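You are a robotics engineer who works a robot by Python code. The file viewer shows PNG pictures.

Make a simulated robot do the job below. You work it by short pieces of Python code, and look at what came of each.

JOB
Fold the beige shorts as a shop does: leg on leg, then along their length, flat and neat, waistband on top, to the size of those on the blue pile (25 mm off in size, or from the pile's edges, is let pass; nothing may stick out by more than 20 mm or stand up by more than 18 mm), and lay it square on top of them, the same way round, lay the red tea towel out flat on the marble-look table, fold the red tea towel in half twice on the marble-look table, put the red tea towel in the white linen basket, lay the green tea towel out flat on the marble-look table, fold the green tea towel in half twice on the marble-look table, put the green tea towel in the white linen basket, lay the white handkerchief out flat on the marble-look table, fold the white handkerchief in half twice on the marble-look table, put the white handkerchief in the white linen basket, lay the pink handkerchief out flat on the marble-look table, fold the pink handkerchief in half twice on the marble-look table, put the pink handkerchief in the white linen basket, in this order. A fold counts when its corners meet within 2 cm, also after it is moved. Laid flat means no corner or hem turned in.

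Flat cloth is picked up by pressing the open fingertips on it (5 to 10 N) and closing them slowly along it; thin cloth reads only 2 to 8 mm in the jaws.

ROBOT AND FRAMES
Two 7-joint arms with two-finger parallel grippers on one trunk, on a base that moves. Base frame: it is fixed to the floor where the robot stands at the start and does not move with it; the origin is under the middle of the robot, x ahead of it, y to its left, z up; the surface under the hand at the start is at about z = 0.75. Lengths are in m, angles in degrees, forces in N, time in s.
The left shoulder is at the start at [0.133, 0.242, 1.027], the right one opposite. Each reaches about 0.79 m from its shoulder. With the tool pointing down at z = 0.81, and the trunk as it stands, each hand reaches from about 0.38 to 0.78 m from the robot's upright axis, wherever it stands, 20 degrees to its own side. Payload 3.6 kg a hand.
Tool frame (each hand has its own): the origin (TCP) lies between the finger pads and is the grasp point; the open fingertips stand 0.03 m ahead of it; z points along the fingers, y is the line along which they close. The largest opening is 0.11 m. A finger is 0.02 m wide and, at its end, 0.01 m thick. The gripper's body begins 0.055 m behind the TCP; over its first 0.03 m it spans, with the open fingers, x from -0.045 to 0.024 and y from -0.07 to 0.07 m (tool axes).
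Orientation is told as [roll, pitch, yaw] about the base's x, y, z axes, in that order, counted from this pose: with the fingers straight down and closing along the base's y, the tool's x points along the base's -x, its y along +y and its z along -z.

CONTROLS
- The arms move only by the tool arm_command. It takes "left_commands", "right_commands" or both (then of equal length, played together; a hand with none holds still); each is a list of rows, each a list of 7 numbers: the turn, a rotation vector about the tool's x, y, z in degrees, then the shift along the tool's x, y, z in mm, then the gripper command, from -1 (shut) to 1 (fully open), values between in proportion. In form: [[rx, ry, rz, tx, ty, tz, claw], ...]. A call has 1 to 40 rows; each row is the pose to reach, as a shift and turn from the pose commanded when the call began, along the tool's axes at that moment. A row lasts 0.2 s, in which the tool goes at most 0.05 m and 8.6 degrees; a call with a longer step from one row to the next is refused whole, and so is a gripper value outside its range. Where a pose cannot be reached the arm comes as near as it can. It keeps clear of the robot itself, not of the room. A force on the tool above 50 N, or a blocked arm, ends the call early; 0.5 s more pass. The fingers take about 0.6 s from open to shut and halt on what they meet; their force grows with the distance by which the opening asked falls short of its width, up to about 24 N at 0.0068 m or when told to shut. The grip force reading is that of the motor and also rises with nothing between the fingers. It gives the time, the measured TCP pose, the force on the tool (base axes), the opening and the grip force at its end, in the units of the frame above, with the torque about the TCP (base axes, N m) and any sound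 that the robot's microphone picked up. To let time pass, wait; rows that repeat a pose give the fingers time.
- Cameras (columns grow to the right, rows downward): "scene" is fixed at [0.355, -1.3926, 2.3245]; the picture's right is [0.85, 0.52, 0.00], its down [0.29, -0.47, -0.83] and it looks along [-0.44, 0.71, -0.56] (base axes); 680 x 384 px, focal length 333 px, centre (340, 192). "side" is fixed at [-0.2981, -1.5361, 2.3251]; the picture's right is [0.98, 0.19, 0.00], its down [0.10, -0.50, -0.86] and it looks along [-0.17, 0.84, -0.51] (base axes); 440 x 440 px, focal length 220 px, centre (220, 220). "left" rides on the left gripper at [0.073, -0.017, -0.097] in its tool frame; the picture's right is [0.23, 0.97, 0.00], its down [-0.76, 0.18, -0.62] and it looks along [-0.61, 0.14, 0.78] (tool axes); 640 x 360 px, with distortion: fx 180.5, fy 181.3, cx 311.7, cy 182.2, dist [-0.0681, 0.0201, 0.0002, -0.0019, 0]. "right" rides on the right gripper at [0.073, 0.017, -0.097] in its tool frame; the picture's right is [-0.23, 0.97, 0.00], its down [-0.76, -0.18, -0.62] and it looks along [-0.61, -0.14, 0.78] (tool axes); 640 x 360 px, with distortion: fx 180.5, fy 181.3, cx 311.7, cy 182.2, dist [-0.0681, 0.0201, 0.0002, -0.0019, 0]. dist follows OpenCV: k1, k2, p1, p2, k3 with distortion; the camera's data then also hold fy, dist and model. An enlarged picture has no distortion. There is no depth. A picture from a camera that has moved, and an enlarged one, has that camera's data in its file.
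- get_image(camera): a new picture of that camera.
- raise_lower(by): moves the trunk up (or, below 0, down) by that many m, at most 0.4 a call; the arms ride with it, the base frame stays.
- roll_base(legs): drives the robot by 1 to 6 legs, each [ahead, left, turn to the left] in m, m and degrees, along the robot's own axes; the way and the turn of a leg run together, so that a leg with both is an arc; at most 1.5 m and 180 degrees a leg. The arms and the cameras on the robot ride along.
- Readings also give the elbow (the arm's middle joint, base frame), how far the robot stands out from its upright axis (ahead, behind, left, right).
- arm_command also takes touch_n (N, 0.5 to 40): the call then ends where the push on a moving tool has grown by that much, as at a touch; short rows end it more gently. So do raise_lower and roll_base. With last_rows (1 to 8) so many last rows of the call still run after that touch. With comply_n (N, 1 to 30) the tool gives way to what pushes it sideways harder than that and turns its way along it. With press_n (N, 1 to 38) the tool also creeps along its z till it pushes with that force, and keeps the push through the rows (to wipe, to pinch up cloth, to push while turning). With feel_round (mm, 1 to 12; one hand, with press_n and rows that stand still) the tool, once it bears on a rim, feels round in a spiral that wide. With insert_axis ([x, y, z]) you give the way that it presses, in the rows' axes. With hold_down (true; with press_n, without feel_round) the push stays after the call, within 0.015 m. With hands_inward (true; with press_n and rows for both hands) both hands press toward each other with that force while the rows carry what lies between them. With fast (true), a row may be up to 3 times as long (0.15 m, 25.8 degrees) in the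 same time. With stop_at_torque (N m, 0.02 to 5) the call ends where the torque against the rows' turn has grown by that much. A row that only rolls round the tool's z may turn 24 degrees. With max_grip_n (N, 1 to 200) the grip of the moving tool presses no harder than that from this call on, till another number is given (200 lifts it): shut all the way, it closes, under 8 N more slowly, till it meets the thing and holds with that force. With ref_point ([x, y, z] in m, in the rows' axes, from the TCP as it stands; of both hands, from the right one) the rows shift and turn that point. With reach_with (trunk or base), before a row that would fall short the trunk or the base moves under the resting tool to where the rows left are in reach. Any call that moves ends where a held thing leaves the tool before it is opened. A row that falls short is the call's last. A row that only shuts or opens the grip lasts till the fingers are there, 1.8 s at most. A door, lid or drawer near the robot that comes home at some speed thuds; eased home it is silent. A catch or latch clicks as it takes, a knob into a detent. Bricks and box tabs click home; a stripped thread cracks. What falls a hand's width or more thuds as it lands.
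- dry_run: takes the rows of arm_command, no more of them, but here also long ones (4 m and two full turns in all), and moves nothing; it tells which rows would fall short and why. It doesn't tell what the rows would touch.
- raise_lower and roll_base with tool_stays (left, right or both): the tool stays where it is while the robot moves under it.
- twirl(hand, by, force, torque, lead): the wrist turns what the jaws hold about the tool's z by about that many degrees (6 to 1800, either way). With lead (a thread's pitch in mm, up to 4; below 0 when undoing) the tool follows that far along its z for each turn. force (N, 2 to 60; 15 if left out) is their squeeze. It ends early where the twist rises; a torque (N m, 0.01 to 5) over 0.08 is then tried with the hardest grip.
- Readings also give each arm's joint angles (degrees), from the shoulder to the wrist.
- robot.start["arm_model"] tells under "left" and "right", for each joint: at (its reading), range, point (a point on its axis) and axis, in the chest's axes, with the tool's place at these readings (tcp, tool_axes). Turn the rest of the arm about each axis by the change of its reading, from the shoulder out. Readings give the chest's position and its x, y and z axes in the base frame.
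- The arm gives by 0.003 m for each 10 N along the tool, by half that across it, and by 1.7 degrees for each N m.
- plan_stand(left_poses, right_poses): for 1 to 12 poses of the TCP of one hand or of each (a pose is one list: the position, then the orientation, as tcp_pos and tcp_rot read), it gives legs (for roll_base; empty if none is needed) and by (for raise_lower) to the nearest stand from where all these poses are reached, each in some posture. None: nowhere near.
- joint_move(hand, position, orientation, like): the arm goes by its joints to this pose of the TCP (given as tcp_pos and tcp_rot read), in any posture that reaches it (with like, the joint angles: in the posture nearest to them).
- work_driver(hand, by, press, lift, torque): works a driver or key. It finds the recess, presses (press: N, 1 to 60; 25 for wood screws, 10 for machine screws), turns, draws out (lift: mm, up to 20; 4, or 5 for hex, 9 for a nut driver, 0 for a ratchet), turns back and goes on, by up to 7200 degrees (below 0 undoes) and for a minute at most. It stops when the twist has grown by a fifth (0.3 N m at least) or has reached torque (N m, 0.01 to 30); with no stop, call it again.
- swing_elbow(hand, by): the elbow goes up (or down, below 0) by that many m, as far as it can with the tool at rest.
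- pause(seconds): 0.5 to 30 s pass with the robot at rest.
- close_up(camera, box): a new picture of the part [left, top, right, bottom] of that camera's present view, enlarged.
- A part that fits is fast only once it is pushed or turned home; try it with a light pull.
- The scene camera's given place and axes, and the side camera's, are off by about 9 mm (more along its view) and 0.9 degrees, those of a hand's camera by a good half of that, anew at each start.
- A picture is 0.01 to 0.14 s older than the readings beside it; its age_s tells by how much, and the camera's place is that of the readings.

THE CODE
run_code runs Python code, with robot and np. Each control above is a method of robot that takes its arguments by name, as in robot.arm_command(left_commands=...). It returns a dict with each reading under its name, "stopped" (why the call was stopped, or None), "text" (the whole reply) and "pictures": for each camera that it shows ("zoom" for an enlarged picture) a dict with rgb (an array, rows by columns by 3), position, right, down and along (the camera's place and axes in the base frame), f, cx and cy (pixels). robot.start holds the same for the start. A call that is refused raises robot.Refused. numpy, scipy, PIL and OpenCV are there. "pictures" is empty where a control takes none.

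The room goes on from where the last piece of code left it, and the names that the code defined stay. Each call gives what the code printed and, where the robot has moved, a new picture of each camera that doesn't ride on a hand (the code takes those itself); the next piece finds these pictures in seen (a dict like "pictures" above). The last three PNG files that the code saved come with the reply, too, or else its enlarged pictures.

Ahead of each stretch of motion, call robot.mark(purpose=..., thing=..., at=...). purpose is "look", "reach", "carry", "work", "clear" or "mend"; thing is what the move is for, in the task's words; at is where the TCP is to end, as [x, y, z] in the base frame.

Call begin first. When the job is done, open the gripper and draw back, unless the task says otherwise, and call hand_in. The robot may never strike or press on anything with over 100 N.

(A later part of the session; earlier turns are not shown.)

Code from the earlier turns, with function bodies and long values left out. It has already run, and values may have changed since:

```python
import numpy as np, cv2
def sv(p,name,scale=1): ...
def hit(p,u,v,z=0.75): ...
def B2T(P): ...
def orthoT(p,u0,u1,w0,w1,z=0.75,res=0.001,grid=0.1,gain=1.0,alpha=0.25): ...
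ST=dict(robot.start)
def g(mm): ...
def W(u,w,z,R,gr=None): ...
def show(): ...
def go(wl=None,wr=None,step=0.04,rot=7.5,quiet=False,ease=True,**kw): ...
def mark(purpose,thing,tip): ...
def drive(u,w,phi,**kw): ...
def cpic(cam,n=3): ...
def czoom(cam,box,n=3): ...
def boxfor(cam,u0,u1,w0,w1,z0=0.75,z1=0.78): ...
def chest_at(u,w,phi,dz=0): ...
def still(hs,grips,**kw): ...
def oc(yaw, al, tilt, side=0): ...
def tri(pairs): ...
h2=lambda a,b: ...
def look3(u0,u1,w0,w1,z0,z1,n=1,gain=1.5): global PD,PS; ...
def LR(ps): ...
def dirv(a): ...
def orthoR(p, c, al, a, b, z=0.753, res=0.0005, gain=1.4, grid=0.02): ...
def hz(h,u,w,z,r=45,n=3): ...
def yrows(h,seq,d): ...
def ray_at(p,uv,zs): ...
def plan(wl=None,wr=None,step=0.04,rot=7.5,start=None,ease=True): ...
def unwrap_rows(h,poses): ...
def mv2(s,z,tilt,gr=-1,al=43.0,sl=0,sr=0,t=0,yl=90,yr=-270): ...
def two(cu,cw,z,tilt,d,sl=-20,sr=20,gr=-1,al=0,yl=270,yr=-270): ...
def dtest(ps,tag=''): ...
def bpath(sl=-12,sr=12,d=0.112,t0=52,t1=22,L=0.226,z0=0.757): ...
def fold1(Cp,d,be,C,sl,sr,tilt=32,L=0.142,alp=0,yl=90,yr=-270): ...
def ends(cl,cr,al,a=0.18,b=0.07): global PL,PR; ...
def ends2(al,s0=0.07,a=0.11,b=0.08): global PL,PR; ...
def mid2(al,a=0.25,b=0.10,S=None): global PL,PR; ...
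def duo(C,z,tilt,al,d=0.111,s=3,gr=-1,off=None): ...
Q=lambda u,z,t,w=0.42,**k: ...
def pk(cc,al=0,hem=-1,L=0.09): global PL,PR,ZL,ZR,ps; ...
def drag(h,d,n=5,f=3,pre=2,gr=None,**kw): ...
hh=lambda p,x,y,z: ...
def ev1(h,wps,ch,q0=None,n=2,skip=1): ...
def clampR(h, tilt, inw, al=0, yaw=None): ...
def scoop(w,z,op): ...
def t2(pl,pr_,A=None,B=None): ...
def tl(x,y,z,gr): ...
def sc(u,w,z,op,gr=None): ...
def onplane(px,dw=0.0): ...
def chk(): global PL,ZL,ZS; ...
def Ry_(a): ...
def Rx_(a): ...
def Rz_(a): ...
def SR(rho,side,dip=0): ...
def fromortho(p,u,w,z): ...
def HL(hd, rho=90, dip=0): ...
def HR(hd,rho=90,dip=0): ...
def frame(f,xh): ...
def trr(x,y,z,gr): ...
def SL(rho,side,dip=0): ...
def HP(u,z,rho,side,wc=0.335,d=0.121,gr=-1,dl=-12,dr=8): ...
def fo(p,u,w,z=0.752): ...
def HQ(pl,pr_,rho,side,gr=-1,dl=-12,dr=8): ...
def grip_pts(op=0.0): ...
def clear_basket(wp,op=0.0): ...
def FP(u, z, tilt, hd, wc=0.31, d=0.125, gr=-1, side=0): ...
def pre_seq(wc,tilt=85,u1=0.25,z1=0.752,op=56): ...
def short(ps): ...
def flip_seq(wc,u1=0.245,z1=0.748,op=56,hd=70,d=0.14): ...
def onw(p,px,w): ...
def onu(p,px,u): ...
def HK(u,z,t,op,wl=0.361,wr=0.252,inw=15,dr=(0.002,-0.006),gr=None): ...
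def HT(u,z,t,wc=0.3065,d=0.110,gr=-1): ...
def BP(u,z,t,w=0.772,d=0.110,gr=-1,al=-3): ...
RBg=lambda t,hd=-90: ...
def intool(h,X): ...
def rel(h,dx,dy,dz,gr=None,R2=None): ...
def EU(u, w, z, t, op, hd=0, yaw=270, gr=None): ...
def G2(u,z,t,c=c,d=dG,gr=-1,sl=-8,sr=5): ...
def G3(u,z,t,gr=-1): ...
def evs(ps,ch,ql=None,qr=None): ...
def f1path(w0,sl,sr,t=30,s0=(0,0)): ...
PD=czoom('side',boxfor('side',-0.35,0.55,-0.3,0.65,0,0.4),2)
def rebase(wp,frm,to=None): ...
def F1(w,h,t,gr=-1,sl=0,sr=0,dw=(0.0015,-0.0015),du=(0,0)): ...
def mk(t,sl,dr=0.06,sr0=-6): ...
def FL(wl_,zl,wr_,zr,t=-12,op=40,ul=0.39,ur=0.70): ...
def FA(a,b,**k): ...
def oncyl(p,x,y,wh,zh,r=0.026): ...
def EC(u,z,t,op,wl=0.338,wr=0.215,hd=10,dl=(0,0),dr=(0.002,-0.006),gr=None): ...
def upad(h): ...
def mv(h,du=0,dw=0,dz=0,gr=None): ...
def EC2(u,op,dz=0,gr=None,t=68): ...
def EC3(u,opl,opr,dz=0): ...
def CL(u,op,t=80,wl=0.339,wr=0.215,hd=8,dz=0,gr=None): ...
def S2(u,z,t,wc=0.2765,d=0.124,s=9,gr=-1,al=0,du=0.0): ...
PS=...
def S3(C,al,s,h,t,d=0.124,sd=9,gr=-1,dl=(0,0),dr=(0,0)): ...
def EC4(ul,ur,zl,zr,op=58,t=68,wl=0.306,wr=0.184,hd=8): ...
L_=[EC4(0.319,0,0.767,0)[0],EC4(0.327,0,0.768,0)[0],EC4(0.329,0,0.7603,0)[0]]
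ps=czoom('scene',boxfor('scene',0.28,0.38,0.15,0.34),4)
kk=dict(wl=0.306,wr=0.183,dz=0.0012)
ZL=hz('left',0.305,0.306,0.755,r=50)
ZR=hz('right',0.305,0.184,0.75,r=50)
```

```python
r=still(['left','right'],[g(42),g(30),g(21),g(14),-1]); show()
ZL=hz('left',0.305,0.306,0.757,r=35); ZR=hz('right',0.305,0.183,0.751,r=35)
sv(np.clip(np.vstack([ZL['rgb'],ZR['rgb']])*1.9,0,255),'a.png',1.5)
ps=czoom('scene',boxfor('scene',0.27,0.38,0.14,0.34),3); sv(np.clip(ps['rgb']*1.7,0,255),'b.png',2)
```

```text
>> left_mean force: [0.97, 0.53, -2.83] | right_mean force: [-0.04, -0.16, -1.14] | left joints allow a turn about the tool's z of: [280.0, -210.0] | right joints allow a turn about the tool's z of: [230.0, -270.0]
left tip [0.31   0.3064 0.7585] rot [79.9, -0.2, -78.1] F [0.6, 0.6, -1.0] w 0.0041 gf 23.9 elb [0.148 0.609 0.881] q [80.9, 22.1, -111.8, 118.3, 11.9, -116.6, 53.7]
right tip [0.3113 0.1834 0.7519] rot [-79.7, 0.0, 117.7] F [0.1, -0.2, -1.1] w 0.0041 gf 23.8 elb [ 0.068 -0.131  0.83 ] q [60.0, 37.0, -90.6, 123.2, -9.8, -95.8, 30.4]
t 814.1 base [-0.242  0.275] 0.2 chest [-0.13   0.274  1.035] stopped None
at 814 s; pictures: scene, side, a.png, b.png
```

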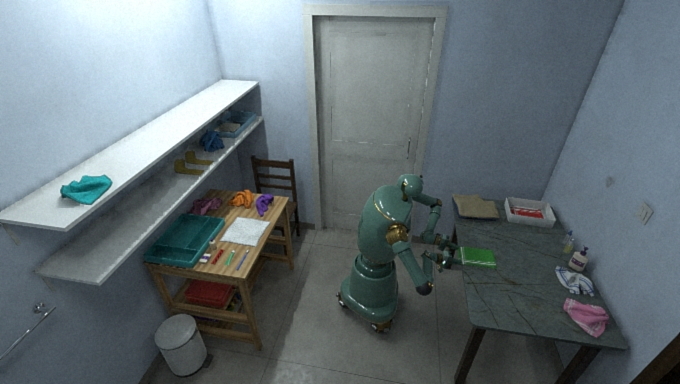

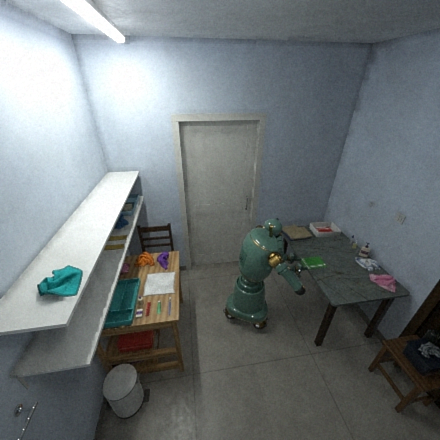

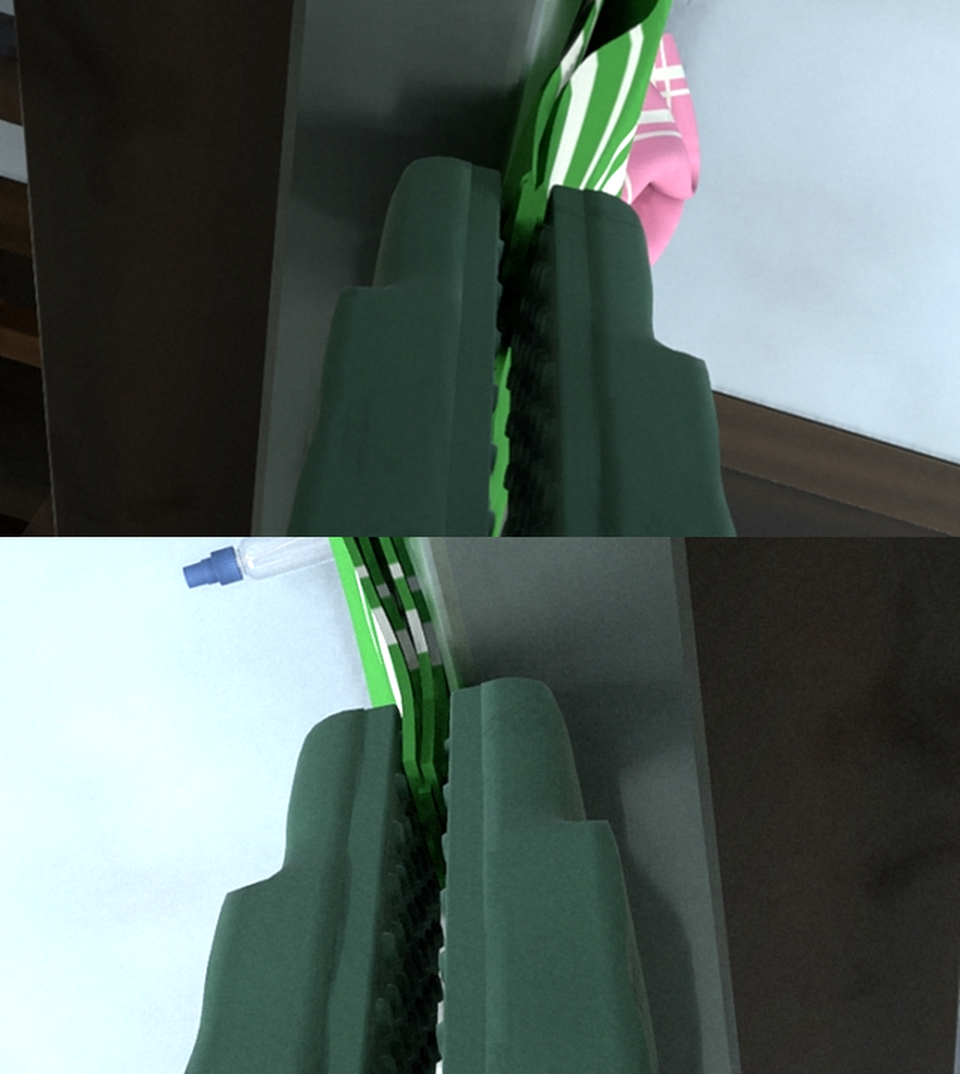

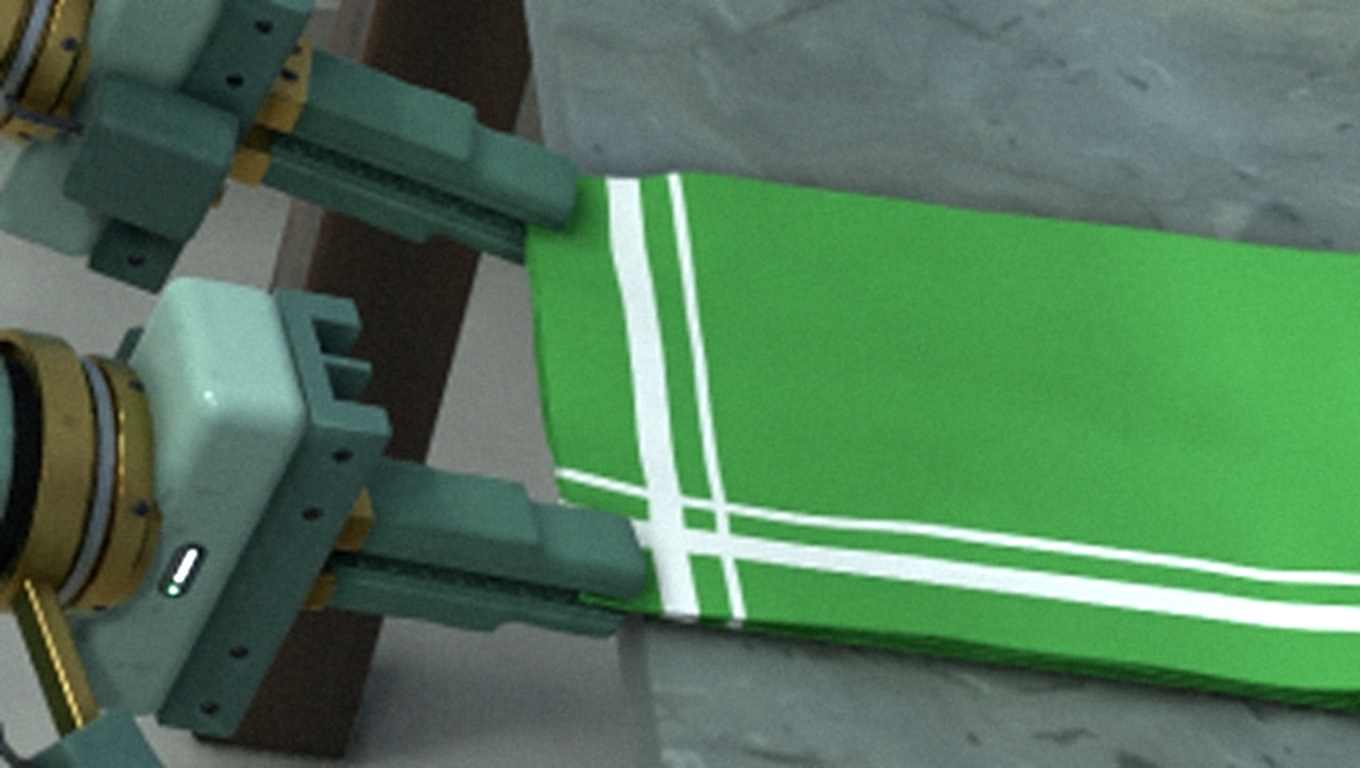

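```python
def BG(u,z,t,w=0.775,d=0.123,s=9,gr=-1,al=-3):
    c=np.array([u,w-(u-0.8455)*0.058]); n=dirv(al+90)
    return (W(*(c+n*d/2+[-0.0007,0]),z+0.003,oc(270,al,t,-s),gr),W(*(c-n*d/2+[0.0007,0]),z-0.003,oc(-270,al,t,s),gr))
k=dict(d=0.123)
up=[S2(0.309,0.775,78,wc=0.245,**k),S2(0.335,0.84,70,wc=0.255,**k),S2(0.39,0.96,50,wc=0.29,**k),S2(0.44,1.075,32,wc=0.33,**k)]
inb=[BG(0.84,1.078,43),BG(0.93,1.07,55),BG(0.942,1.02,55),BG(0.942,0.982,55),BG(0.905,0.966,52),BG(0.853,0.918,44),BG(0.808,0.868,34),BG(0.777,0.828,25),BG(0.76,0.803,20)]
for p in inb[3:]: print(clear_basket(p[0],0.014),clear_basket(p[1],0.014))
print(evs(inb,chest_at(0.072,0.672,4)))
s=short(up); print(s)
if s[1]=='--':
    mark('carry','green tea towel',(0.76,0.778,0.803))
    r=go(*LR(up),step=0.03)
    look3(0.35,0.55,0.2,0.45,0.83,1.12)
```

```text
(150, 253) (145, 245)
(134, 225) (130, 216)
(89, 168) (86, 159)
(46, 118) (47, 107)
(27, 82) (33, 72)
(20, 61) (20, 51)
 l e0.000@0 marg [50, 27, 68, 27, 64, 70, 111] r e0.000@2 marg [48, 10, 63, 13, 70, 55, 135] gap 0.154
(10, '--', 'every row is in reach')
  >> left joints allow a turn about the tool's z of: [180.0, -210.0] | right joints allow a turn about the tool's z of: [170.0, -180.0]
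left tip [0.439  0.3915 1.0773] rot [32.5, -7.8, -74.9] F [0.2, 0.5, -1.5] w 0.0041 gf 23.9 elb [0.163 0.628 1.128] q [126.7, 25.8, -73.7, 78.7, 117.0, -109.7, -4.2]
right tip [0.4414 0.2686 1.0716] rot [-32.4, -7.5, 114.7] F [0.0, 0.2, -1.2] w 0.0041 gf 24.0 elb [0.199 0.04  1.083] q [115.1, 3.0, -51.9, 67.7, 102.9, -129.4, 7.2]
t 817.1 base [-0.242  0.275] 0.2 chest [-0.129  0.274  1.034] stopped None
at 818 s; pictures: scene, side, a.png, b.png
```

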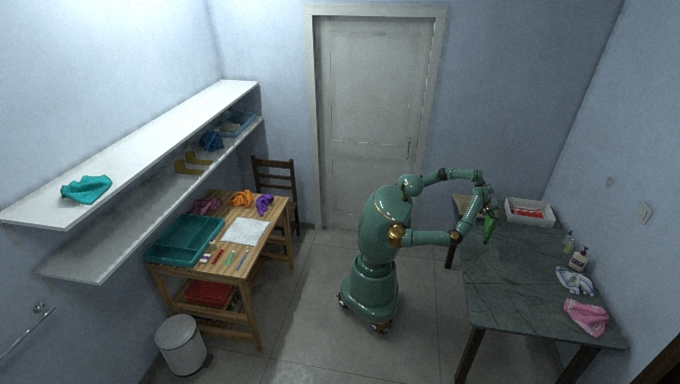

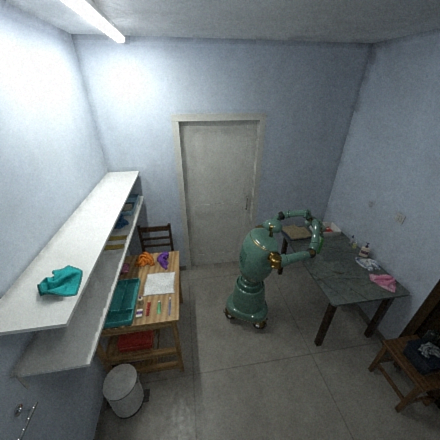

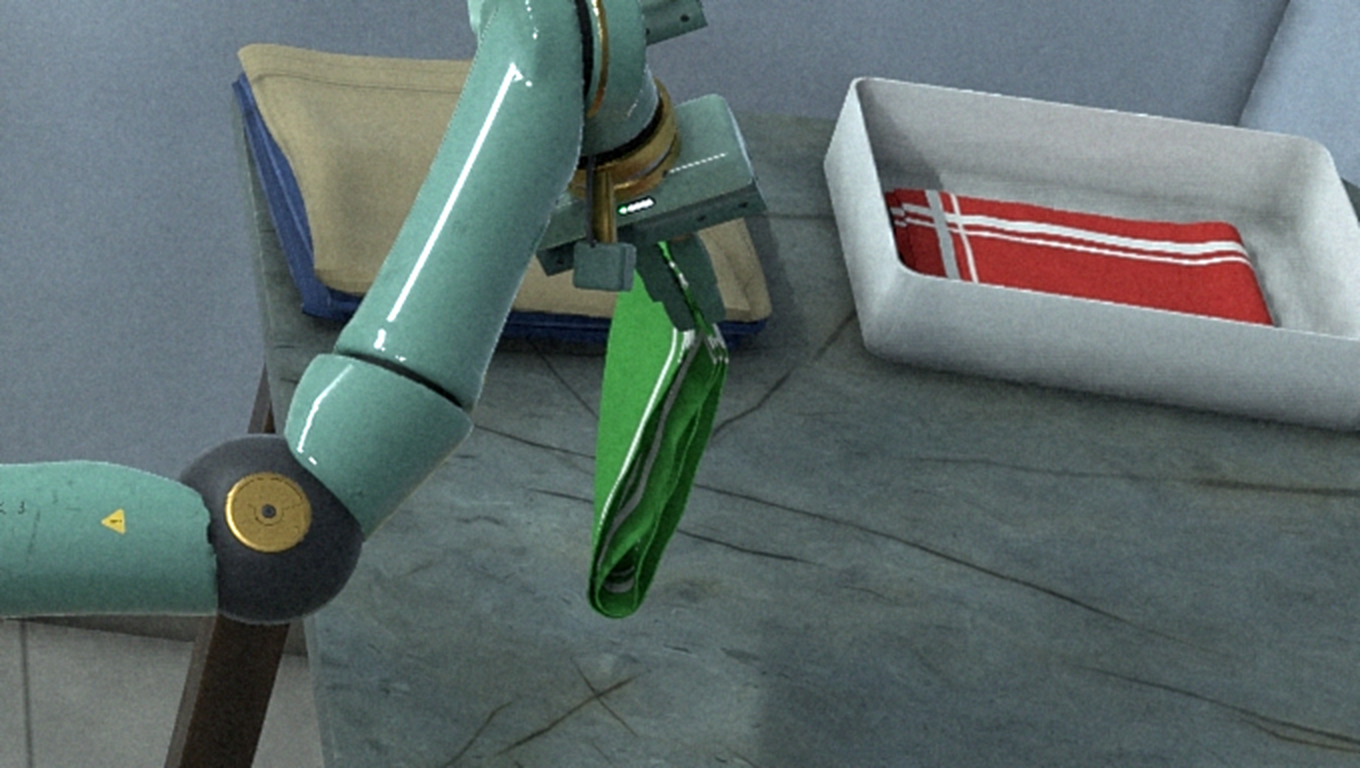

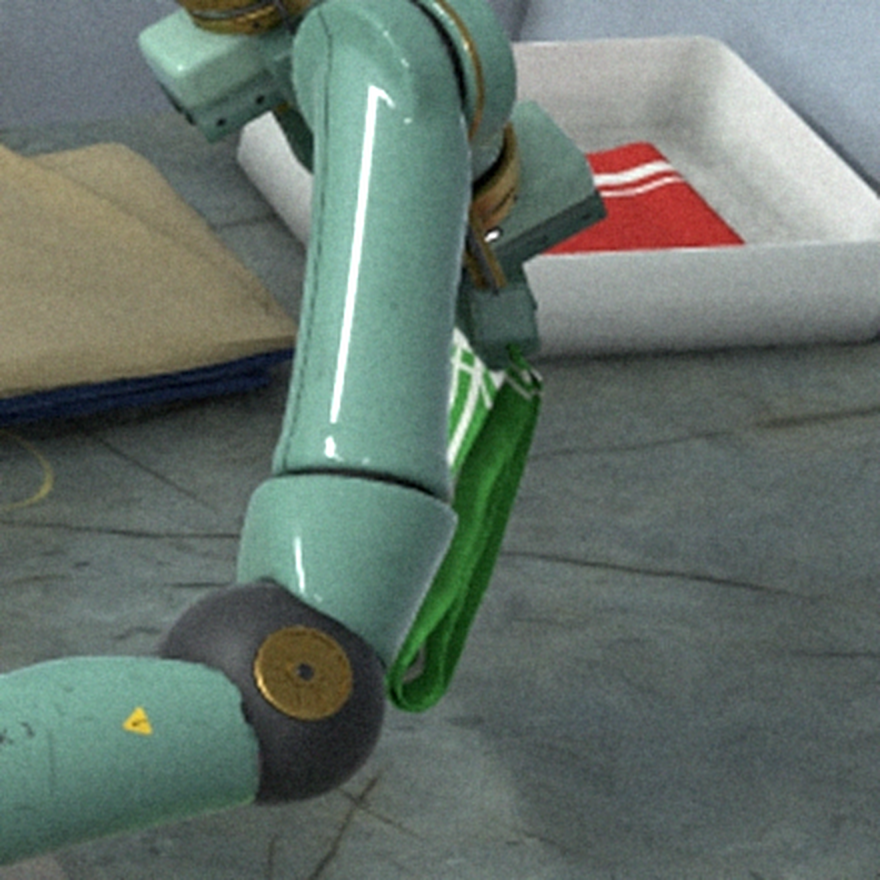

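```python
print(tri([(PS,h2(617,617)),(PD,h2(415,711))]))
drive(0.072,0.672,4)
s=short(inb); print(s)
if s[1]=='--':
    r=go(*LR(inb[:2]+[BG(0.942,1.005,55)]),step=0.025)
    look3(0.80,1.02,0.65,0.90,0.76,1.03,n=2)
    PL=cpic('left',1); PR=cpic('right',1); sv(np.clip(np.vstack([PL['rgb'],PR['rgb']])*1.5,0,255),'c.png',1.5)
```

```text
(array([0.451 , 0.2648, 0.8503]), array([0.7, 0.7]))
left tip [0.74   0.8346 1.0775] rot [32.6, -7.7, -71.4] F [0.1, 0.3, -1.3] w 0.0041 gf 24.0 elb [0.451 1.054 1.128] q [126.6, 25.9, -73.7, 78.9, 116.9, -109.6, -4.1]
right tip [0.7499 0.7116 1.072 ] rot [-32.5, -7.5, 118.1] F [-0.2, 0.5, -1.3] w 0.0041 gf 24.1 elb [0.522 0.469 1.083] q [115.1, 3.1, -51.9, 67.9, 102.8, -129.4, 7.3]
t 824.8 base [0.066 0.675] 3.8 chest [0.18  0.684 1.034] stopped None
(15, '-R', 'right hand would fall short: row 5, 6 (row 5: the arm is stretched; short by 0.005 m and 0.0 degrees; another posture of the arm reaches the last pose; with reach_with the robot looks for a place from which the rows are in reach)')
at 825 s; pictures: scene, side
```

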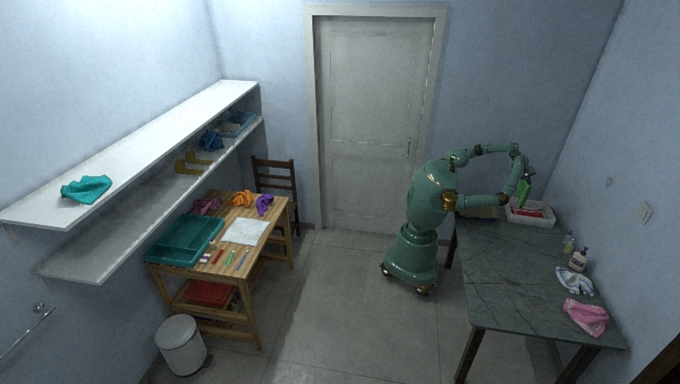

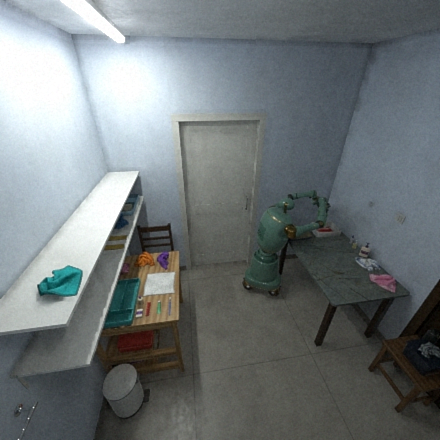

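```python
inb=[BG(0.84,1.078,45),BG(0.925,1.072,60),BG(0.939,1.03,61),BG(0.939,1.005,61)]
rest=[BG(0.938,0.984,61),BG(0.90,0.968,55),BG(0.849,0.92,45),BG(0.804,0.87,34),BG(0.773,0.829,25),BG(0.757,0.803,20)]
s=short(inb+rest); print(s)
if s[1]=='--':
    r=go(*LR(inb),step=0.025)
    look3(0.80,1.02,0.65,0.90,0.76,1.03,n=2)
    PL=cpic('left',1); PR=cpic('right',1); sv(np.clip(np.vstack([PL['rgb'],PR['rgb']])*1.5,0,255),'c.png',1.5)
```

```text
(15, '--', 'every row is in reach')
  >> left joints allow a turn about the tool's z of: [120.0, -230.0] | right joints allow a turn about the tool's z of: [220.0, -150.0]
left tip [0.9416 0.8306 1.0083] rot [61.0, -4.3, -81.1] F [0.9, -0.2, -2.1] w 0.0041 gf 24.0 elb [0.491 0.979 1.046] q [109.9, 11.0, -69.2, 43.7, 72.8, -53.9, -52.2]
right tip [0.9368 0.7086 1.0017] rot [-61.0, -4.4, 115.0] F [-0.5, 1.2, -1.4] w 0.0041 gf 23.9 elb [0.519 0.516 1.041] q [108.4, -4.9, -62.9, 36.7, 48.3, -65.4, -25.6]
t 828.8 base [0.066 0.675] 3.8 chest [0.181 0.684 1.034] stopped None
at 830 s; pictures: scene, side, a.png, b.png, c.png
```

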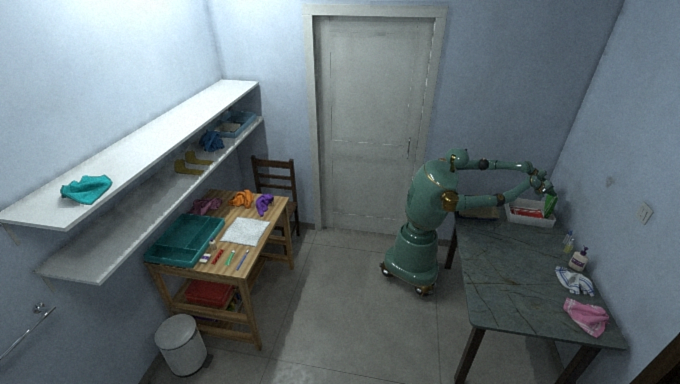

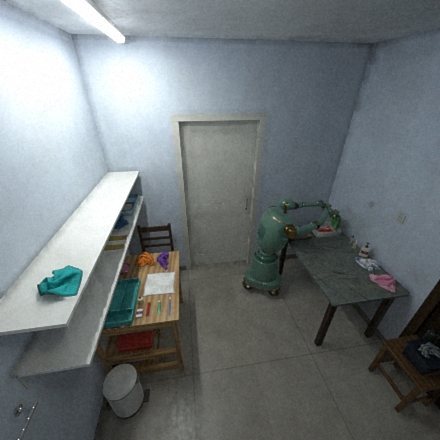

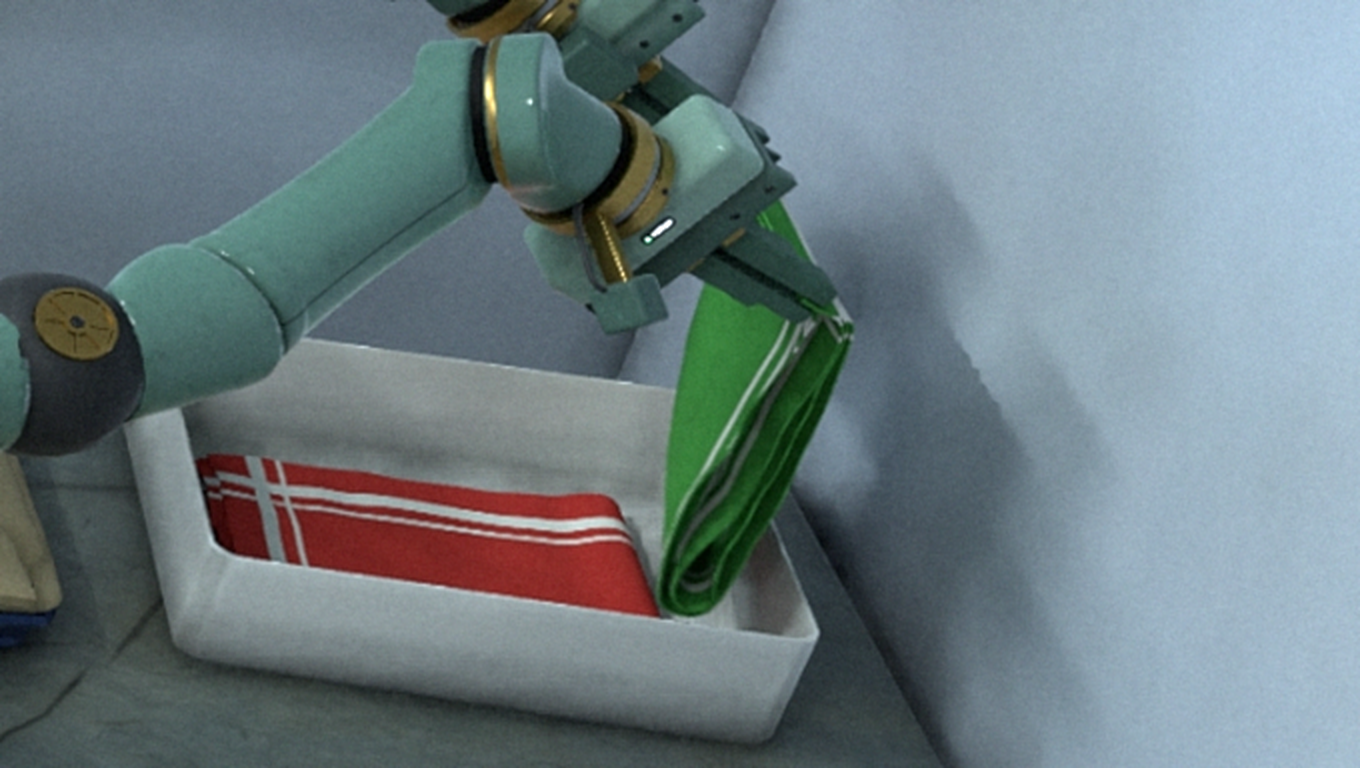

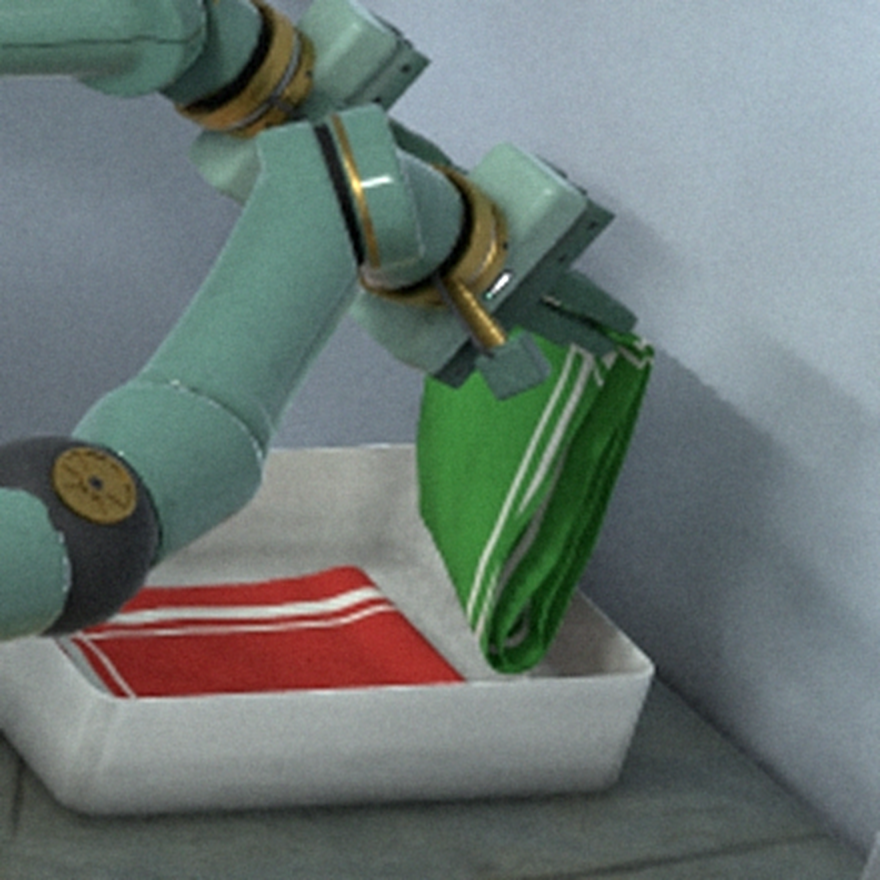

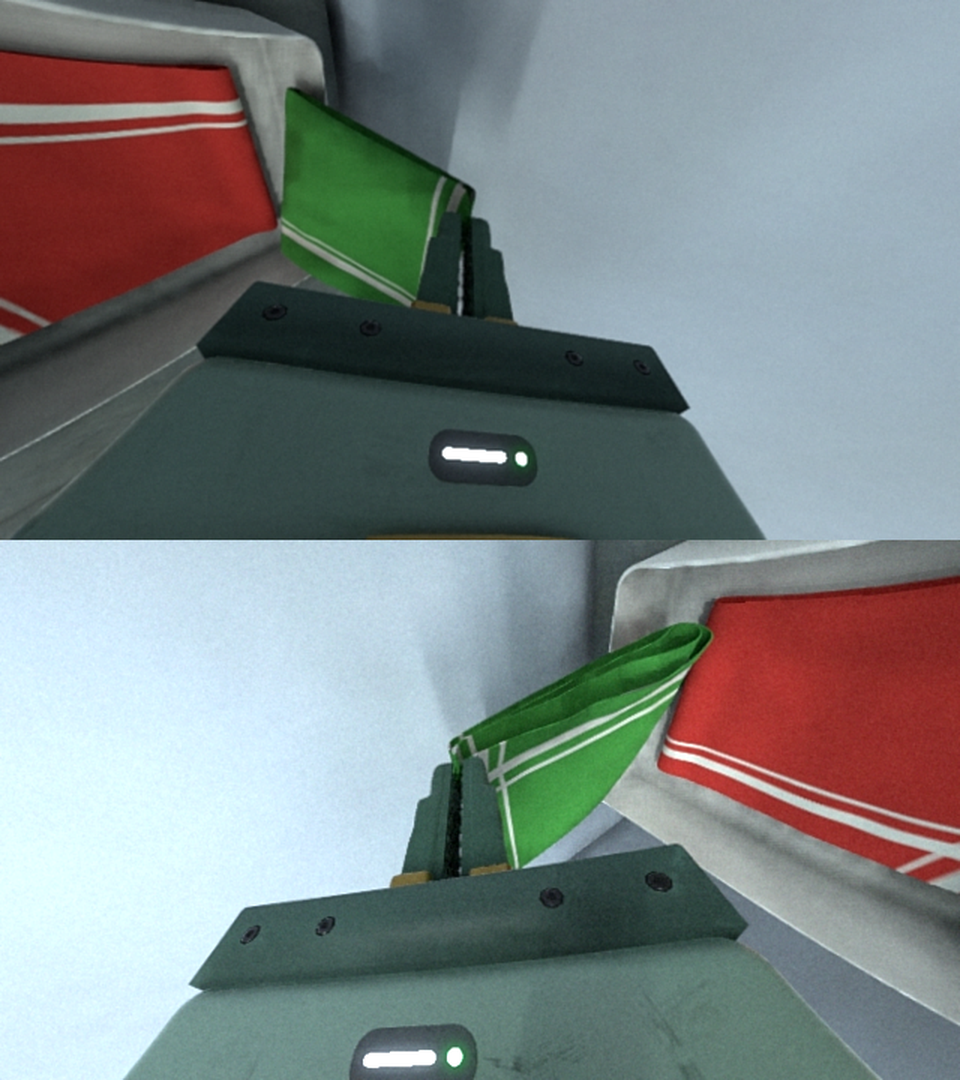

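```python
print('green bottom right',tri([(PS,h2(688,614)),(PD,h2(517,672))]))
print('green bottom left',tri([(PL,(290/1.5,88/1.5)),(PD,h2(421,510))]))
print('red far left',tri([(PS,h2(612,497)),(PD,h2(357,568))]),tri([(PL,(232/1.5,68/1.5)),(PS,h2(612,497))]))
print('red far right',np.round(B2T(hit(PR,714/1.5,(602-540)/1.5,0.762)),4))
```

```text
green bottom right (array([0.9403, 0.6952, 0.7971]), array([0.9, 0.9]))
green bottom left (array([0.9754, 0.834 , 0.8087]), array([5.8, 5.8]))
red far left (array([0.9555, 0.8513, 0.7603]), array([1., 1.])) (array([0.9544, 0.8383, 0.7724]), array([5.7, 5.7]))
red far right [0.9479 0.6915 0.762 ]
at 830 s; pictures: none, as the robot has not moved
```

```python
rest=[BG(0.936,0.977,60),BG(0.902,0.958,54),BG(0.851,0.915,44),BG(0.806,0.868,34),BG(0.775,0.829,25),BG(0.759,0.804,20)]
s=short(rest); print(s)
r=go(*LR(rest),step=0.018)
look3(0.68,1.02,0.65,0.90,0.76,0.86,n=2)
PL=cpic('left',2); PR=cpic('right',2); sv(np.clip(np.vstack([PL['rgb'],PR['rgb']])*1.5,0,255),'c.png',1.5)
```

```text
(8, '--', 'every row is in reach')
  >> left joints allow a turn about the tool's z of: [150.0, -200.0] | right joints allow a turn about the tool's z of: [170.0, -170.0]
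left tip [0.7626 0.841  0.8059] rot [20.6, -8.5, -75.9] F [-0.1, 0.7, -0.7] w 0.0041 gf 23.9 elb [0.463 1.059 0.986] q [98.6, 26.9, -77.3, 76.6, 99.0, -88.9, -23.2]
right tip [0.7569 0.7188 0.8001] rot [-20.6, -8.6, 110.0] F [0.0, 0.5, -1.2] w 0.0041 gf 24.4 elb [0.512 0.461 0.936] q [88.6, 5.0, -61.2, 69.8, 82.0, -107.5, 3.1]
t 833.5 base [0.066 0.675] 3.8 chest [0.18  0.684 1.034] stopped None
at 833 s; pictures: scene, side, a.png, b.png, c.png
```

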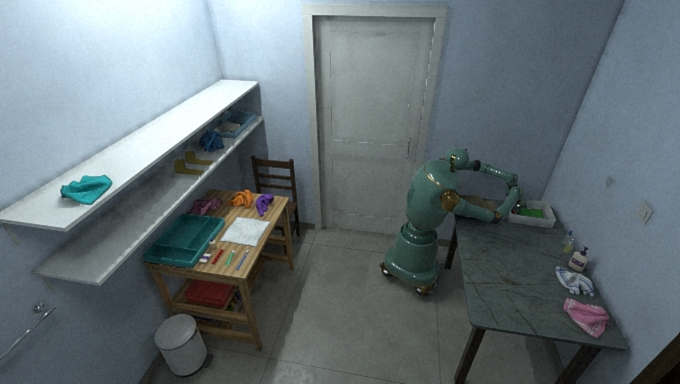

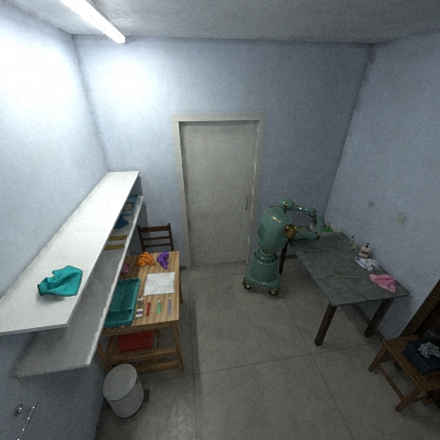

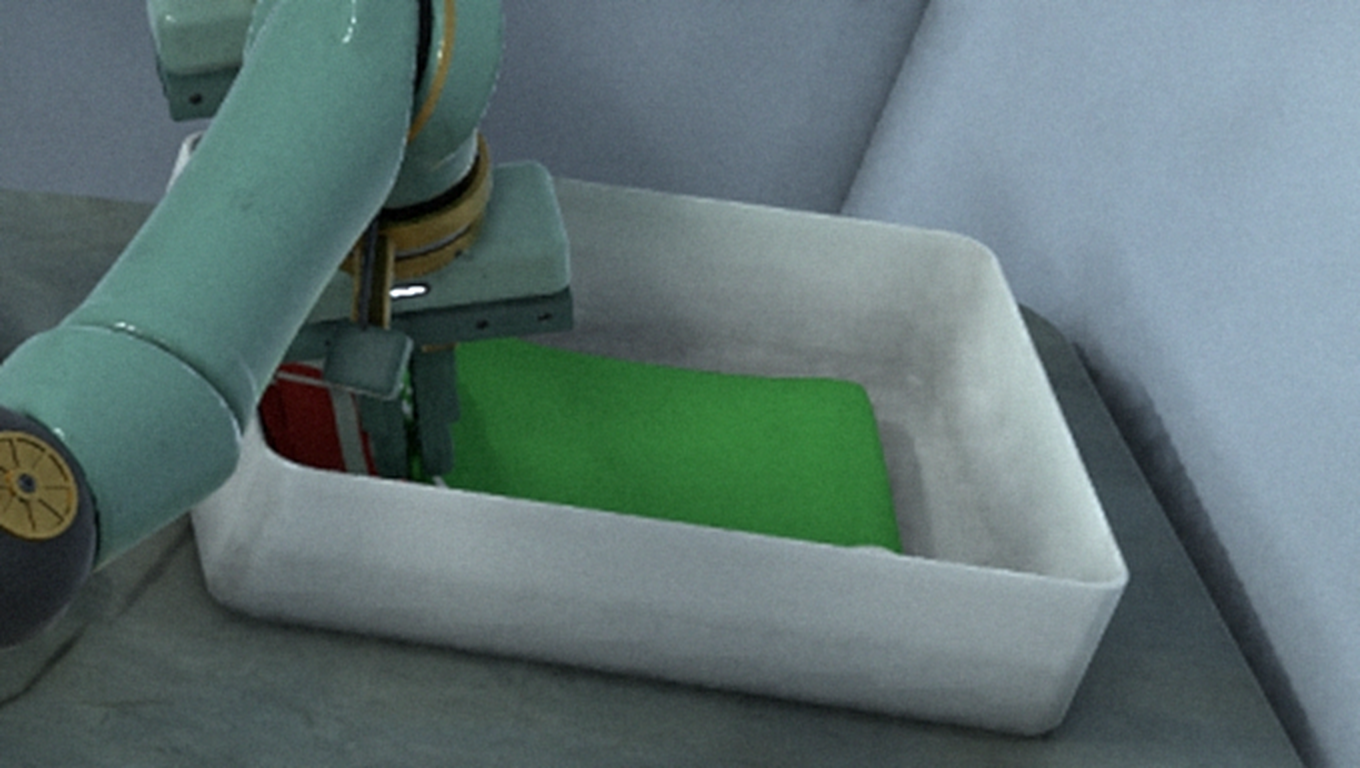

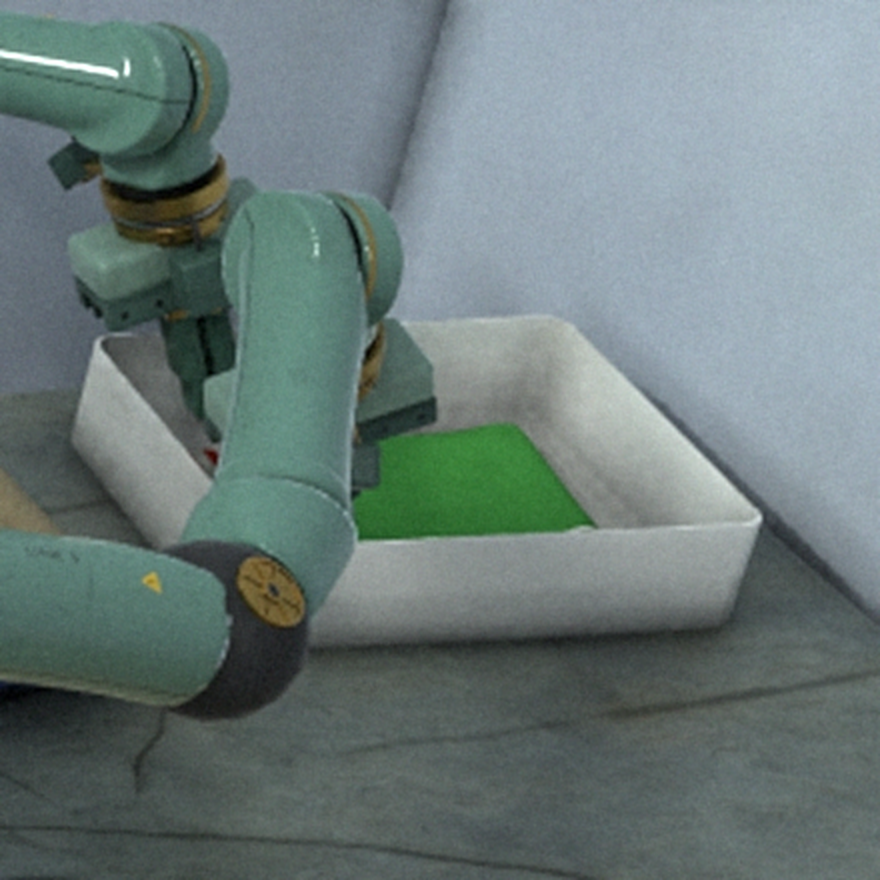

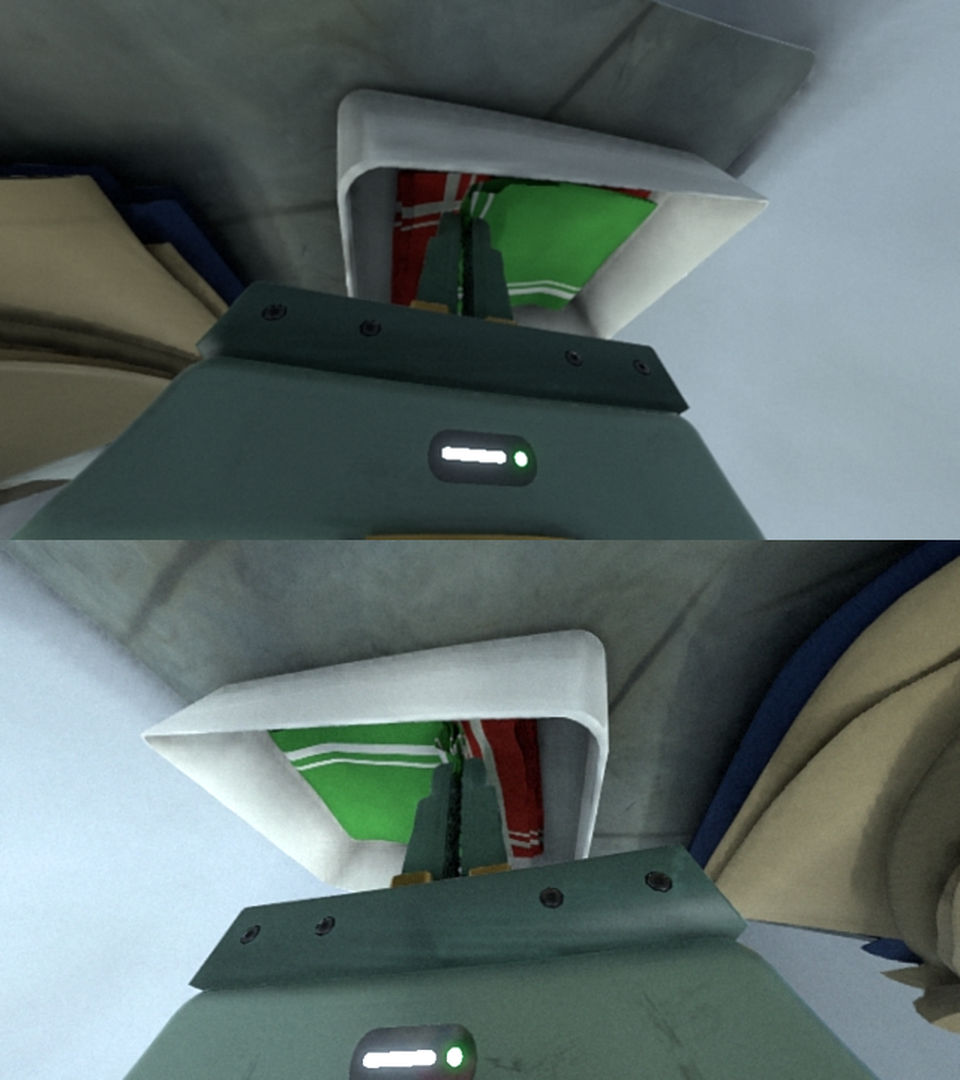

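```python
lay=[BG(0.755,0.794,19)]
out=[BG(0.746,0.806,18,gr=g(15)),BG(0.74,0.83,17,gr=g(15)),BG(0.735,0.865,15,gr=g(15)),BG(0.735,0.90,12,gr=g(18),d=0.135,s=12)]
for p in lay+out: print(clear_basket(p[0],0.015),clear_basket(p[1],0.015))
print(short(lay+out)[:2])
r=go(*LR(lay),step=0.01,quiet=True)
mark('clear','green tea towel',(0.735,0.78,0.90))
r=still(['left','right'],[g(15)])
r=go(*LR(out),step=0.02)
PL=cpic('left',2); PR=cpic('right',2); cc=np.array([0.835,0.775])
sv(np.hstack([orthoR(PL,cc,0,0.15,0.11,z=0.775,res=0.0004),orthoR(PR,cc,0,0.15,0.11,z=0.769,res=0.0004)]),'c.png',1.2)
ZL=hz('left',0.73,0.70,0.772,r=25); ZR=hz('right',0.73,0.70,0.768,r=30)
sv(np.clip(np.vstack([ZL['rgb'],ZR['rgb']])*2.0,0,255),'a.png',1.5)
ZL2=hz('left',0.73,0.85,0.775,r=30); ZR2=hz('right',0.73,0.85,0.77,r=25)
sv(np.clip(np.vstack([ZL2['rgb'],ZR2['rgb']])*2.0,0,255),'b.png',1.5)
```

```text
(13, 53) (13, 43)
(8, 59) (8, 50)
(16, 81) (16, 73)
(40, 104) (35, 96)
(75, 125) (69, 116)
(5, '--')
  >> left joints allow a turn about the tool's z of: [150.0, -200.0] | right joints allow a turn about the tool's z of: [170.0, -170.0]
  >> left_mean force: [-0.02, 0.38, -0.76] | right_mean force: [-0.28, 0.29, -1.26] | left joints allow a turn about the tool's z of: [150.0, -200.0] | right joints allow a turn about the tool's z of: [170.0, -170.0]
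  >> left joints allow a turn about the tool's z of: [180.0, -220.0] | right joints allow a turn about the tool's z of: [170.0, -190.0]
left tip [0.7375 0.8479 0.903 ] rot [12.2, -11.6, -75.4] F [0.0, 0.0, -1.0] w 0.0181 gf 0.0 elb [0.466 1.059 1.043] q [109.8, 26.6, -75.6, 72.2, 122.3, -106.7, -18.4]
right tip [0.7321 0.7141 0.8967] rot [-12.0, -12.0, 109.6] F [-0.2, 0.2, -1.5] w 0.0181 gf 0.2 elb [0.525 0.458 0.993] q [99.0, 5.5, -56.6, 68.6, 106.0, -123.3, 11.9]
t 837.7 base [0.066 0.675] 3.8 chest [0.18  0.684 1.034] stopped None
at 838 s; pictures: scene, side, c.png, a.png, b.png
```

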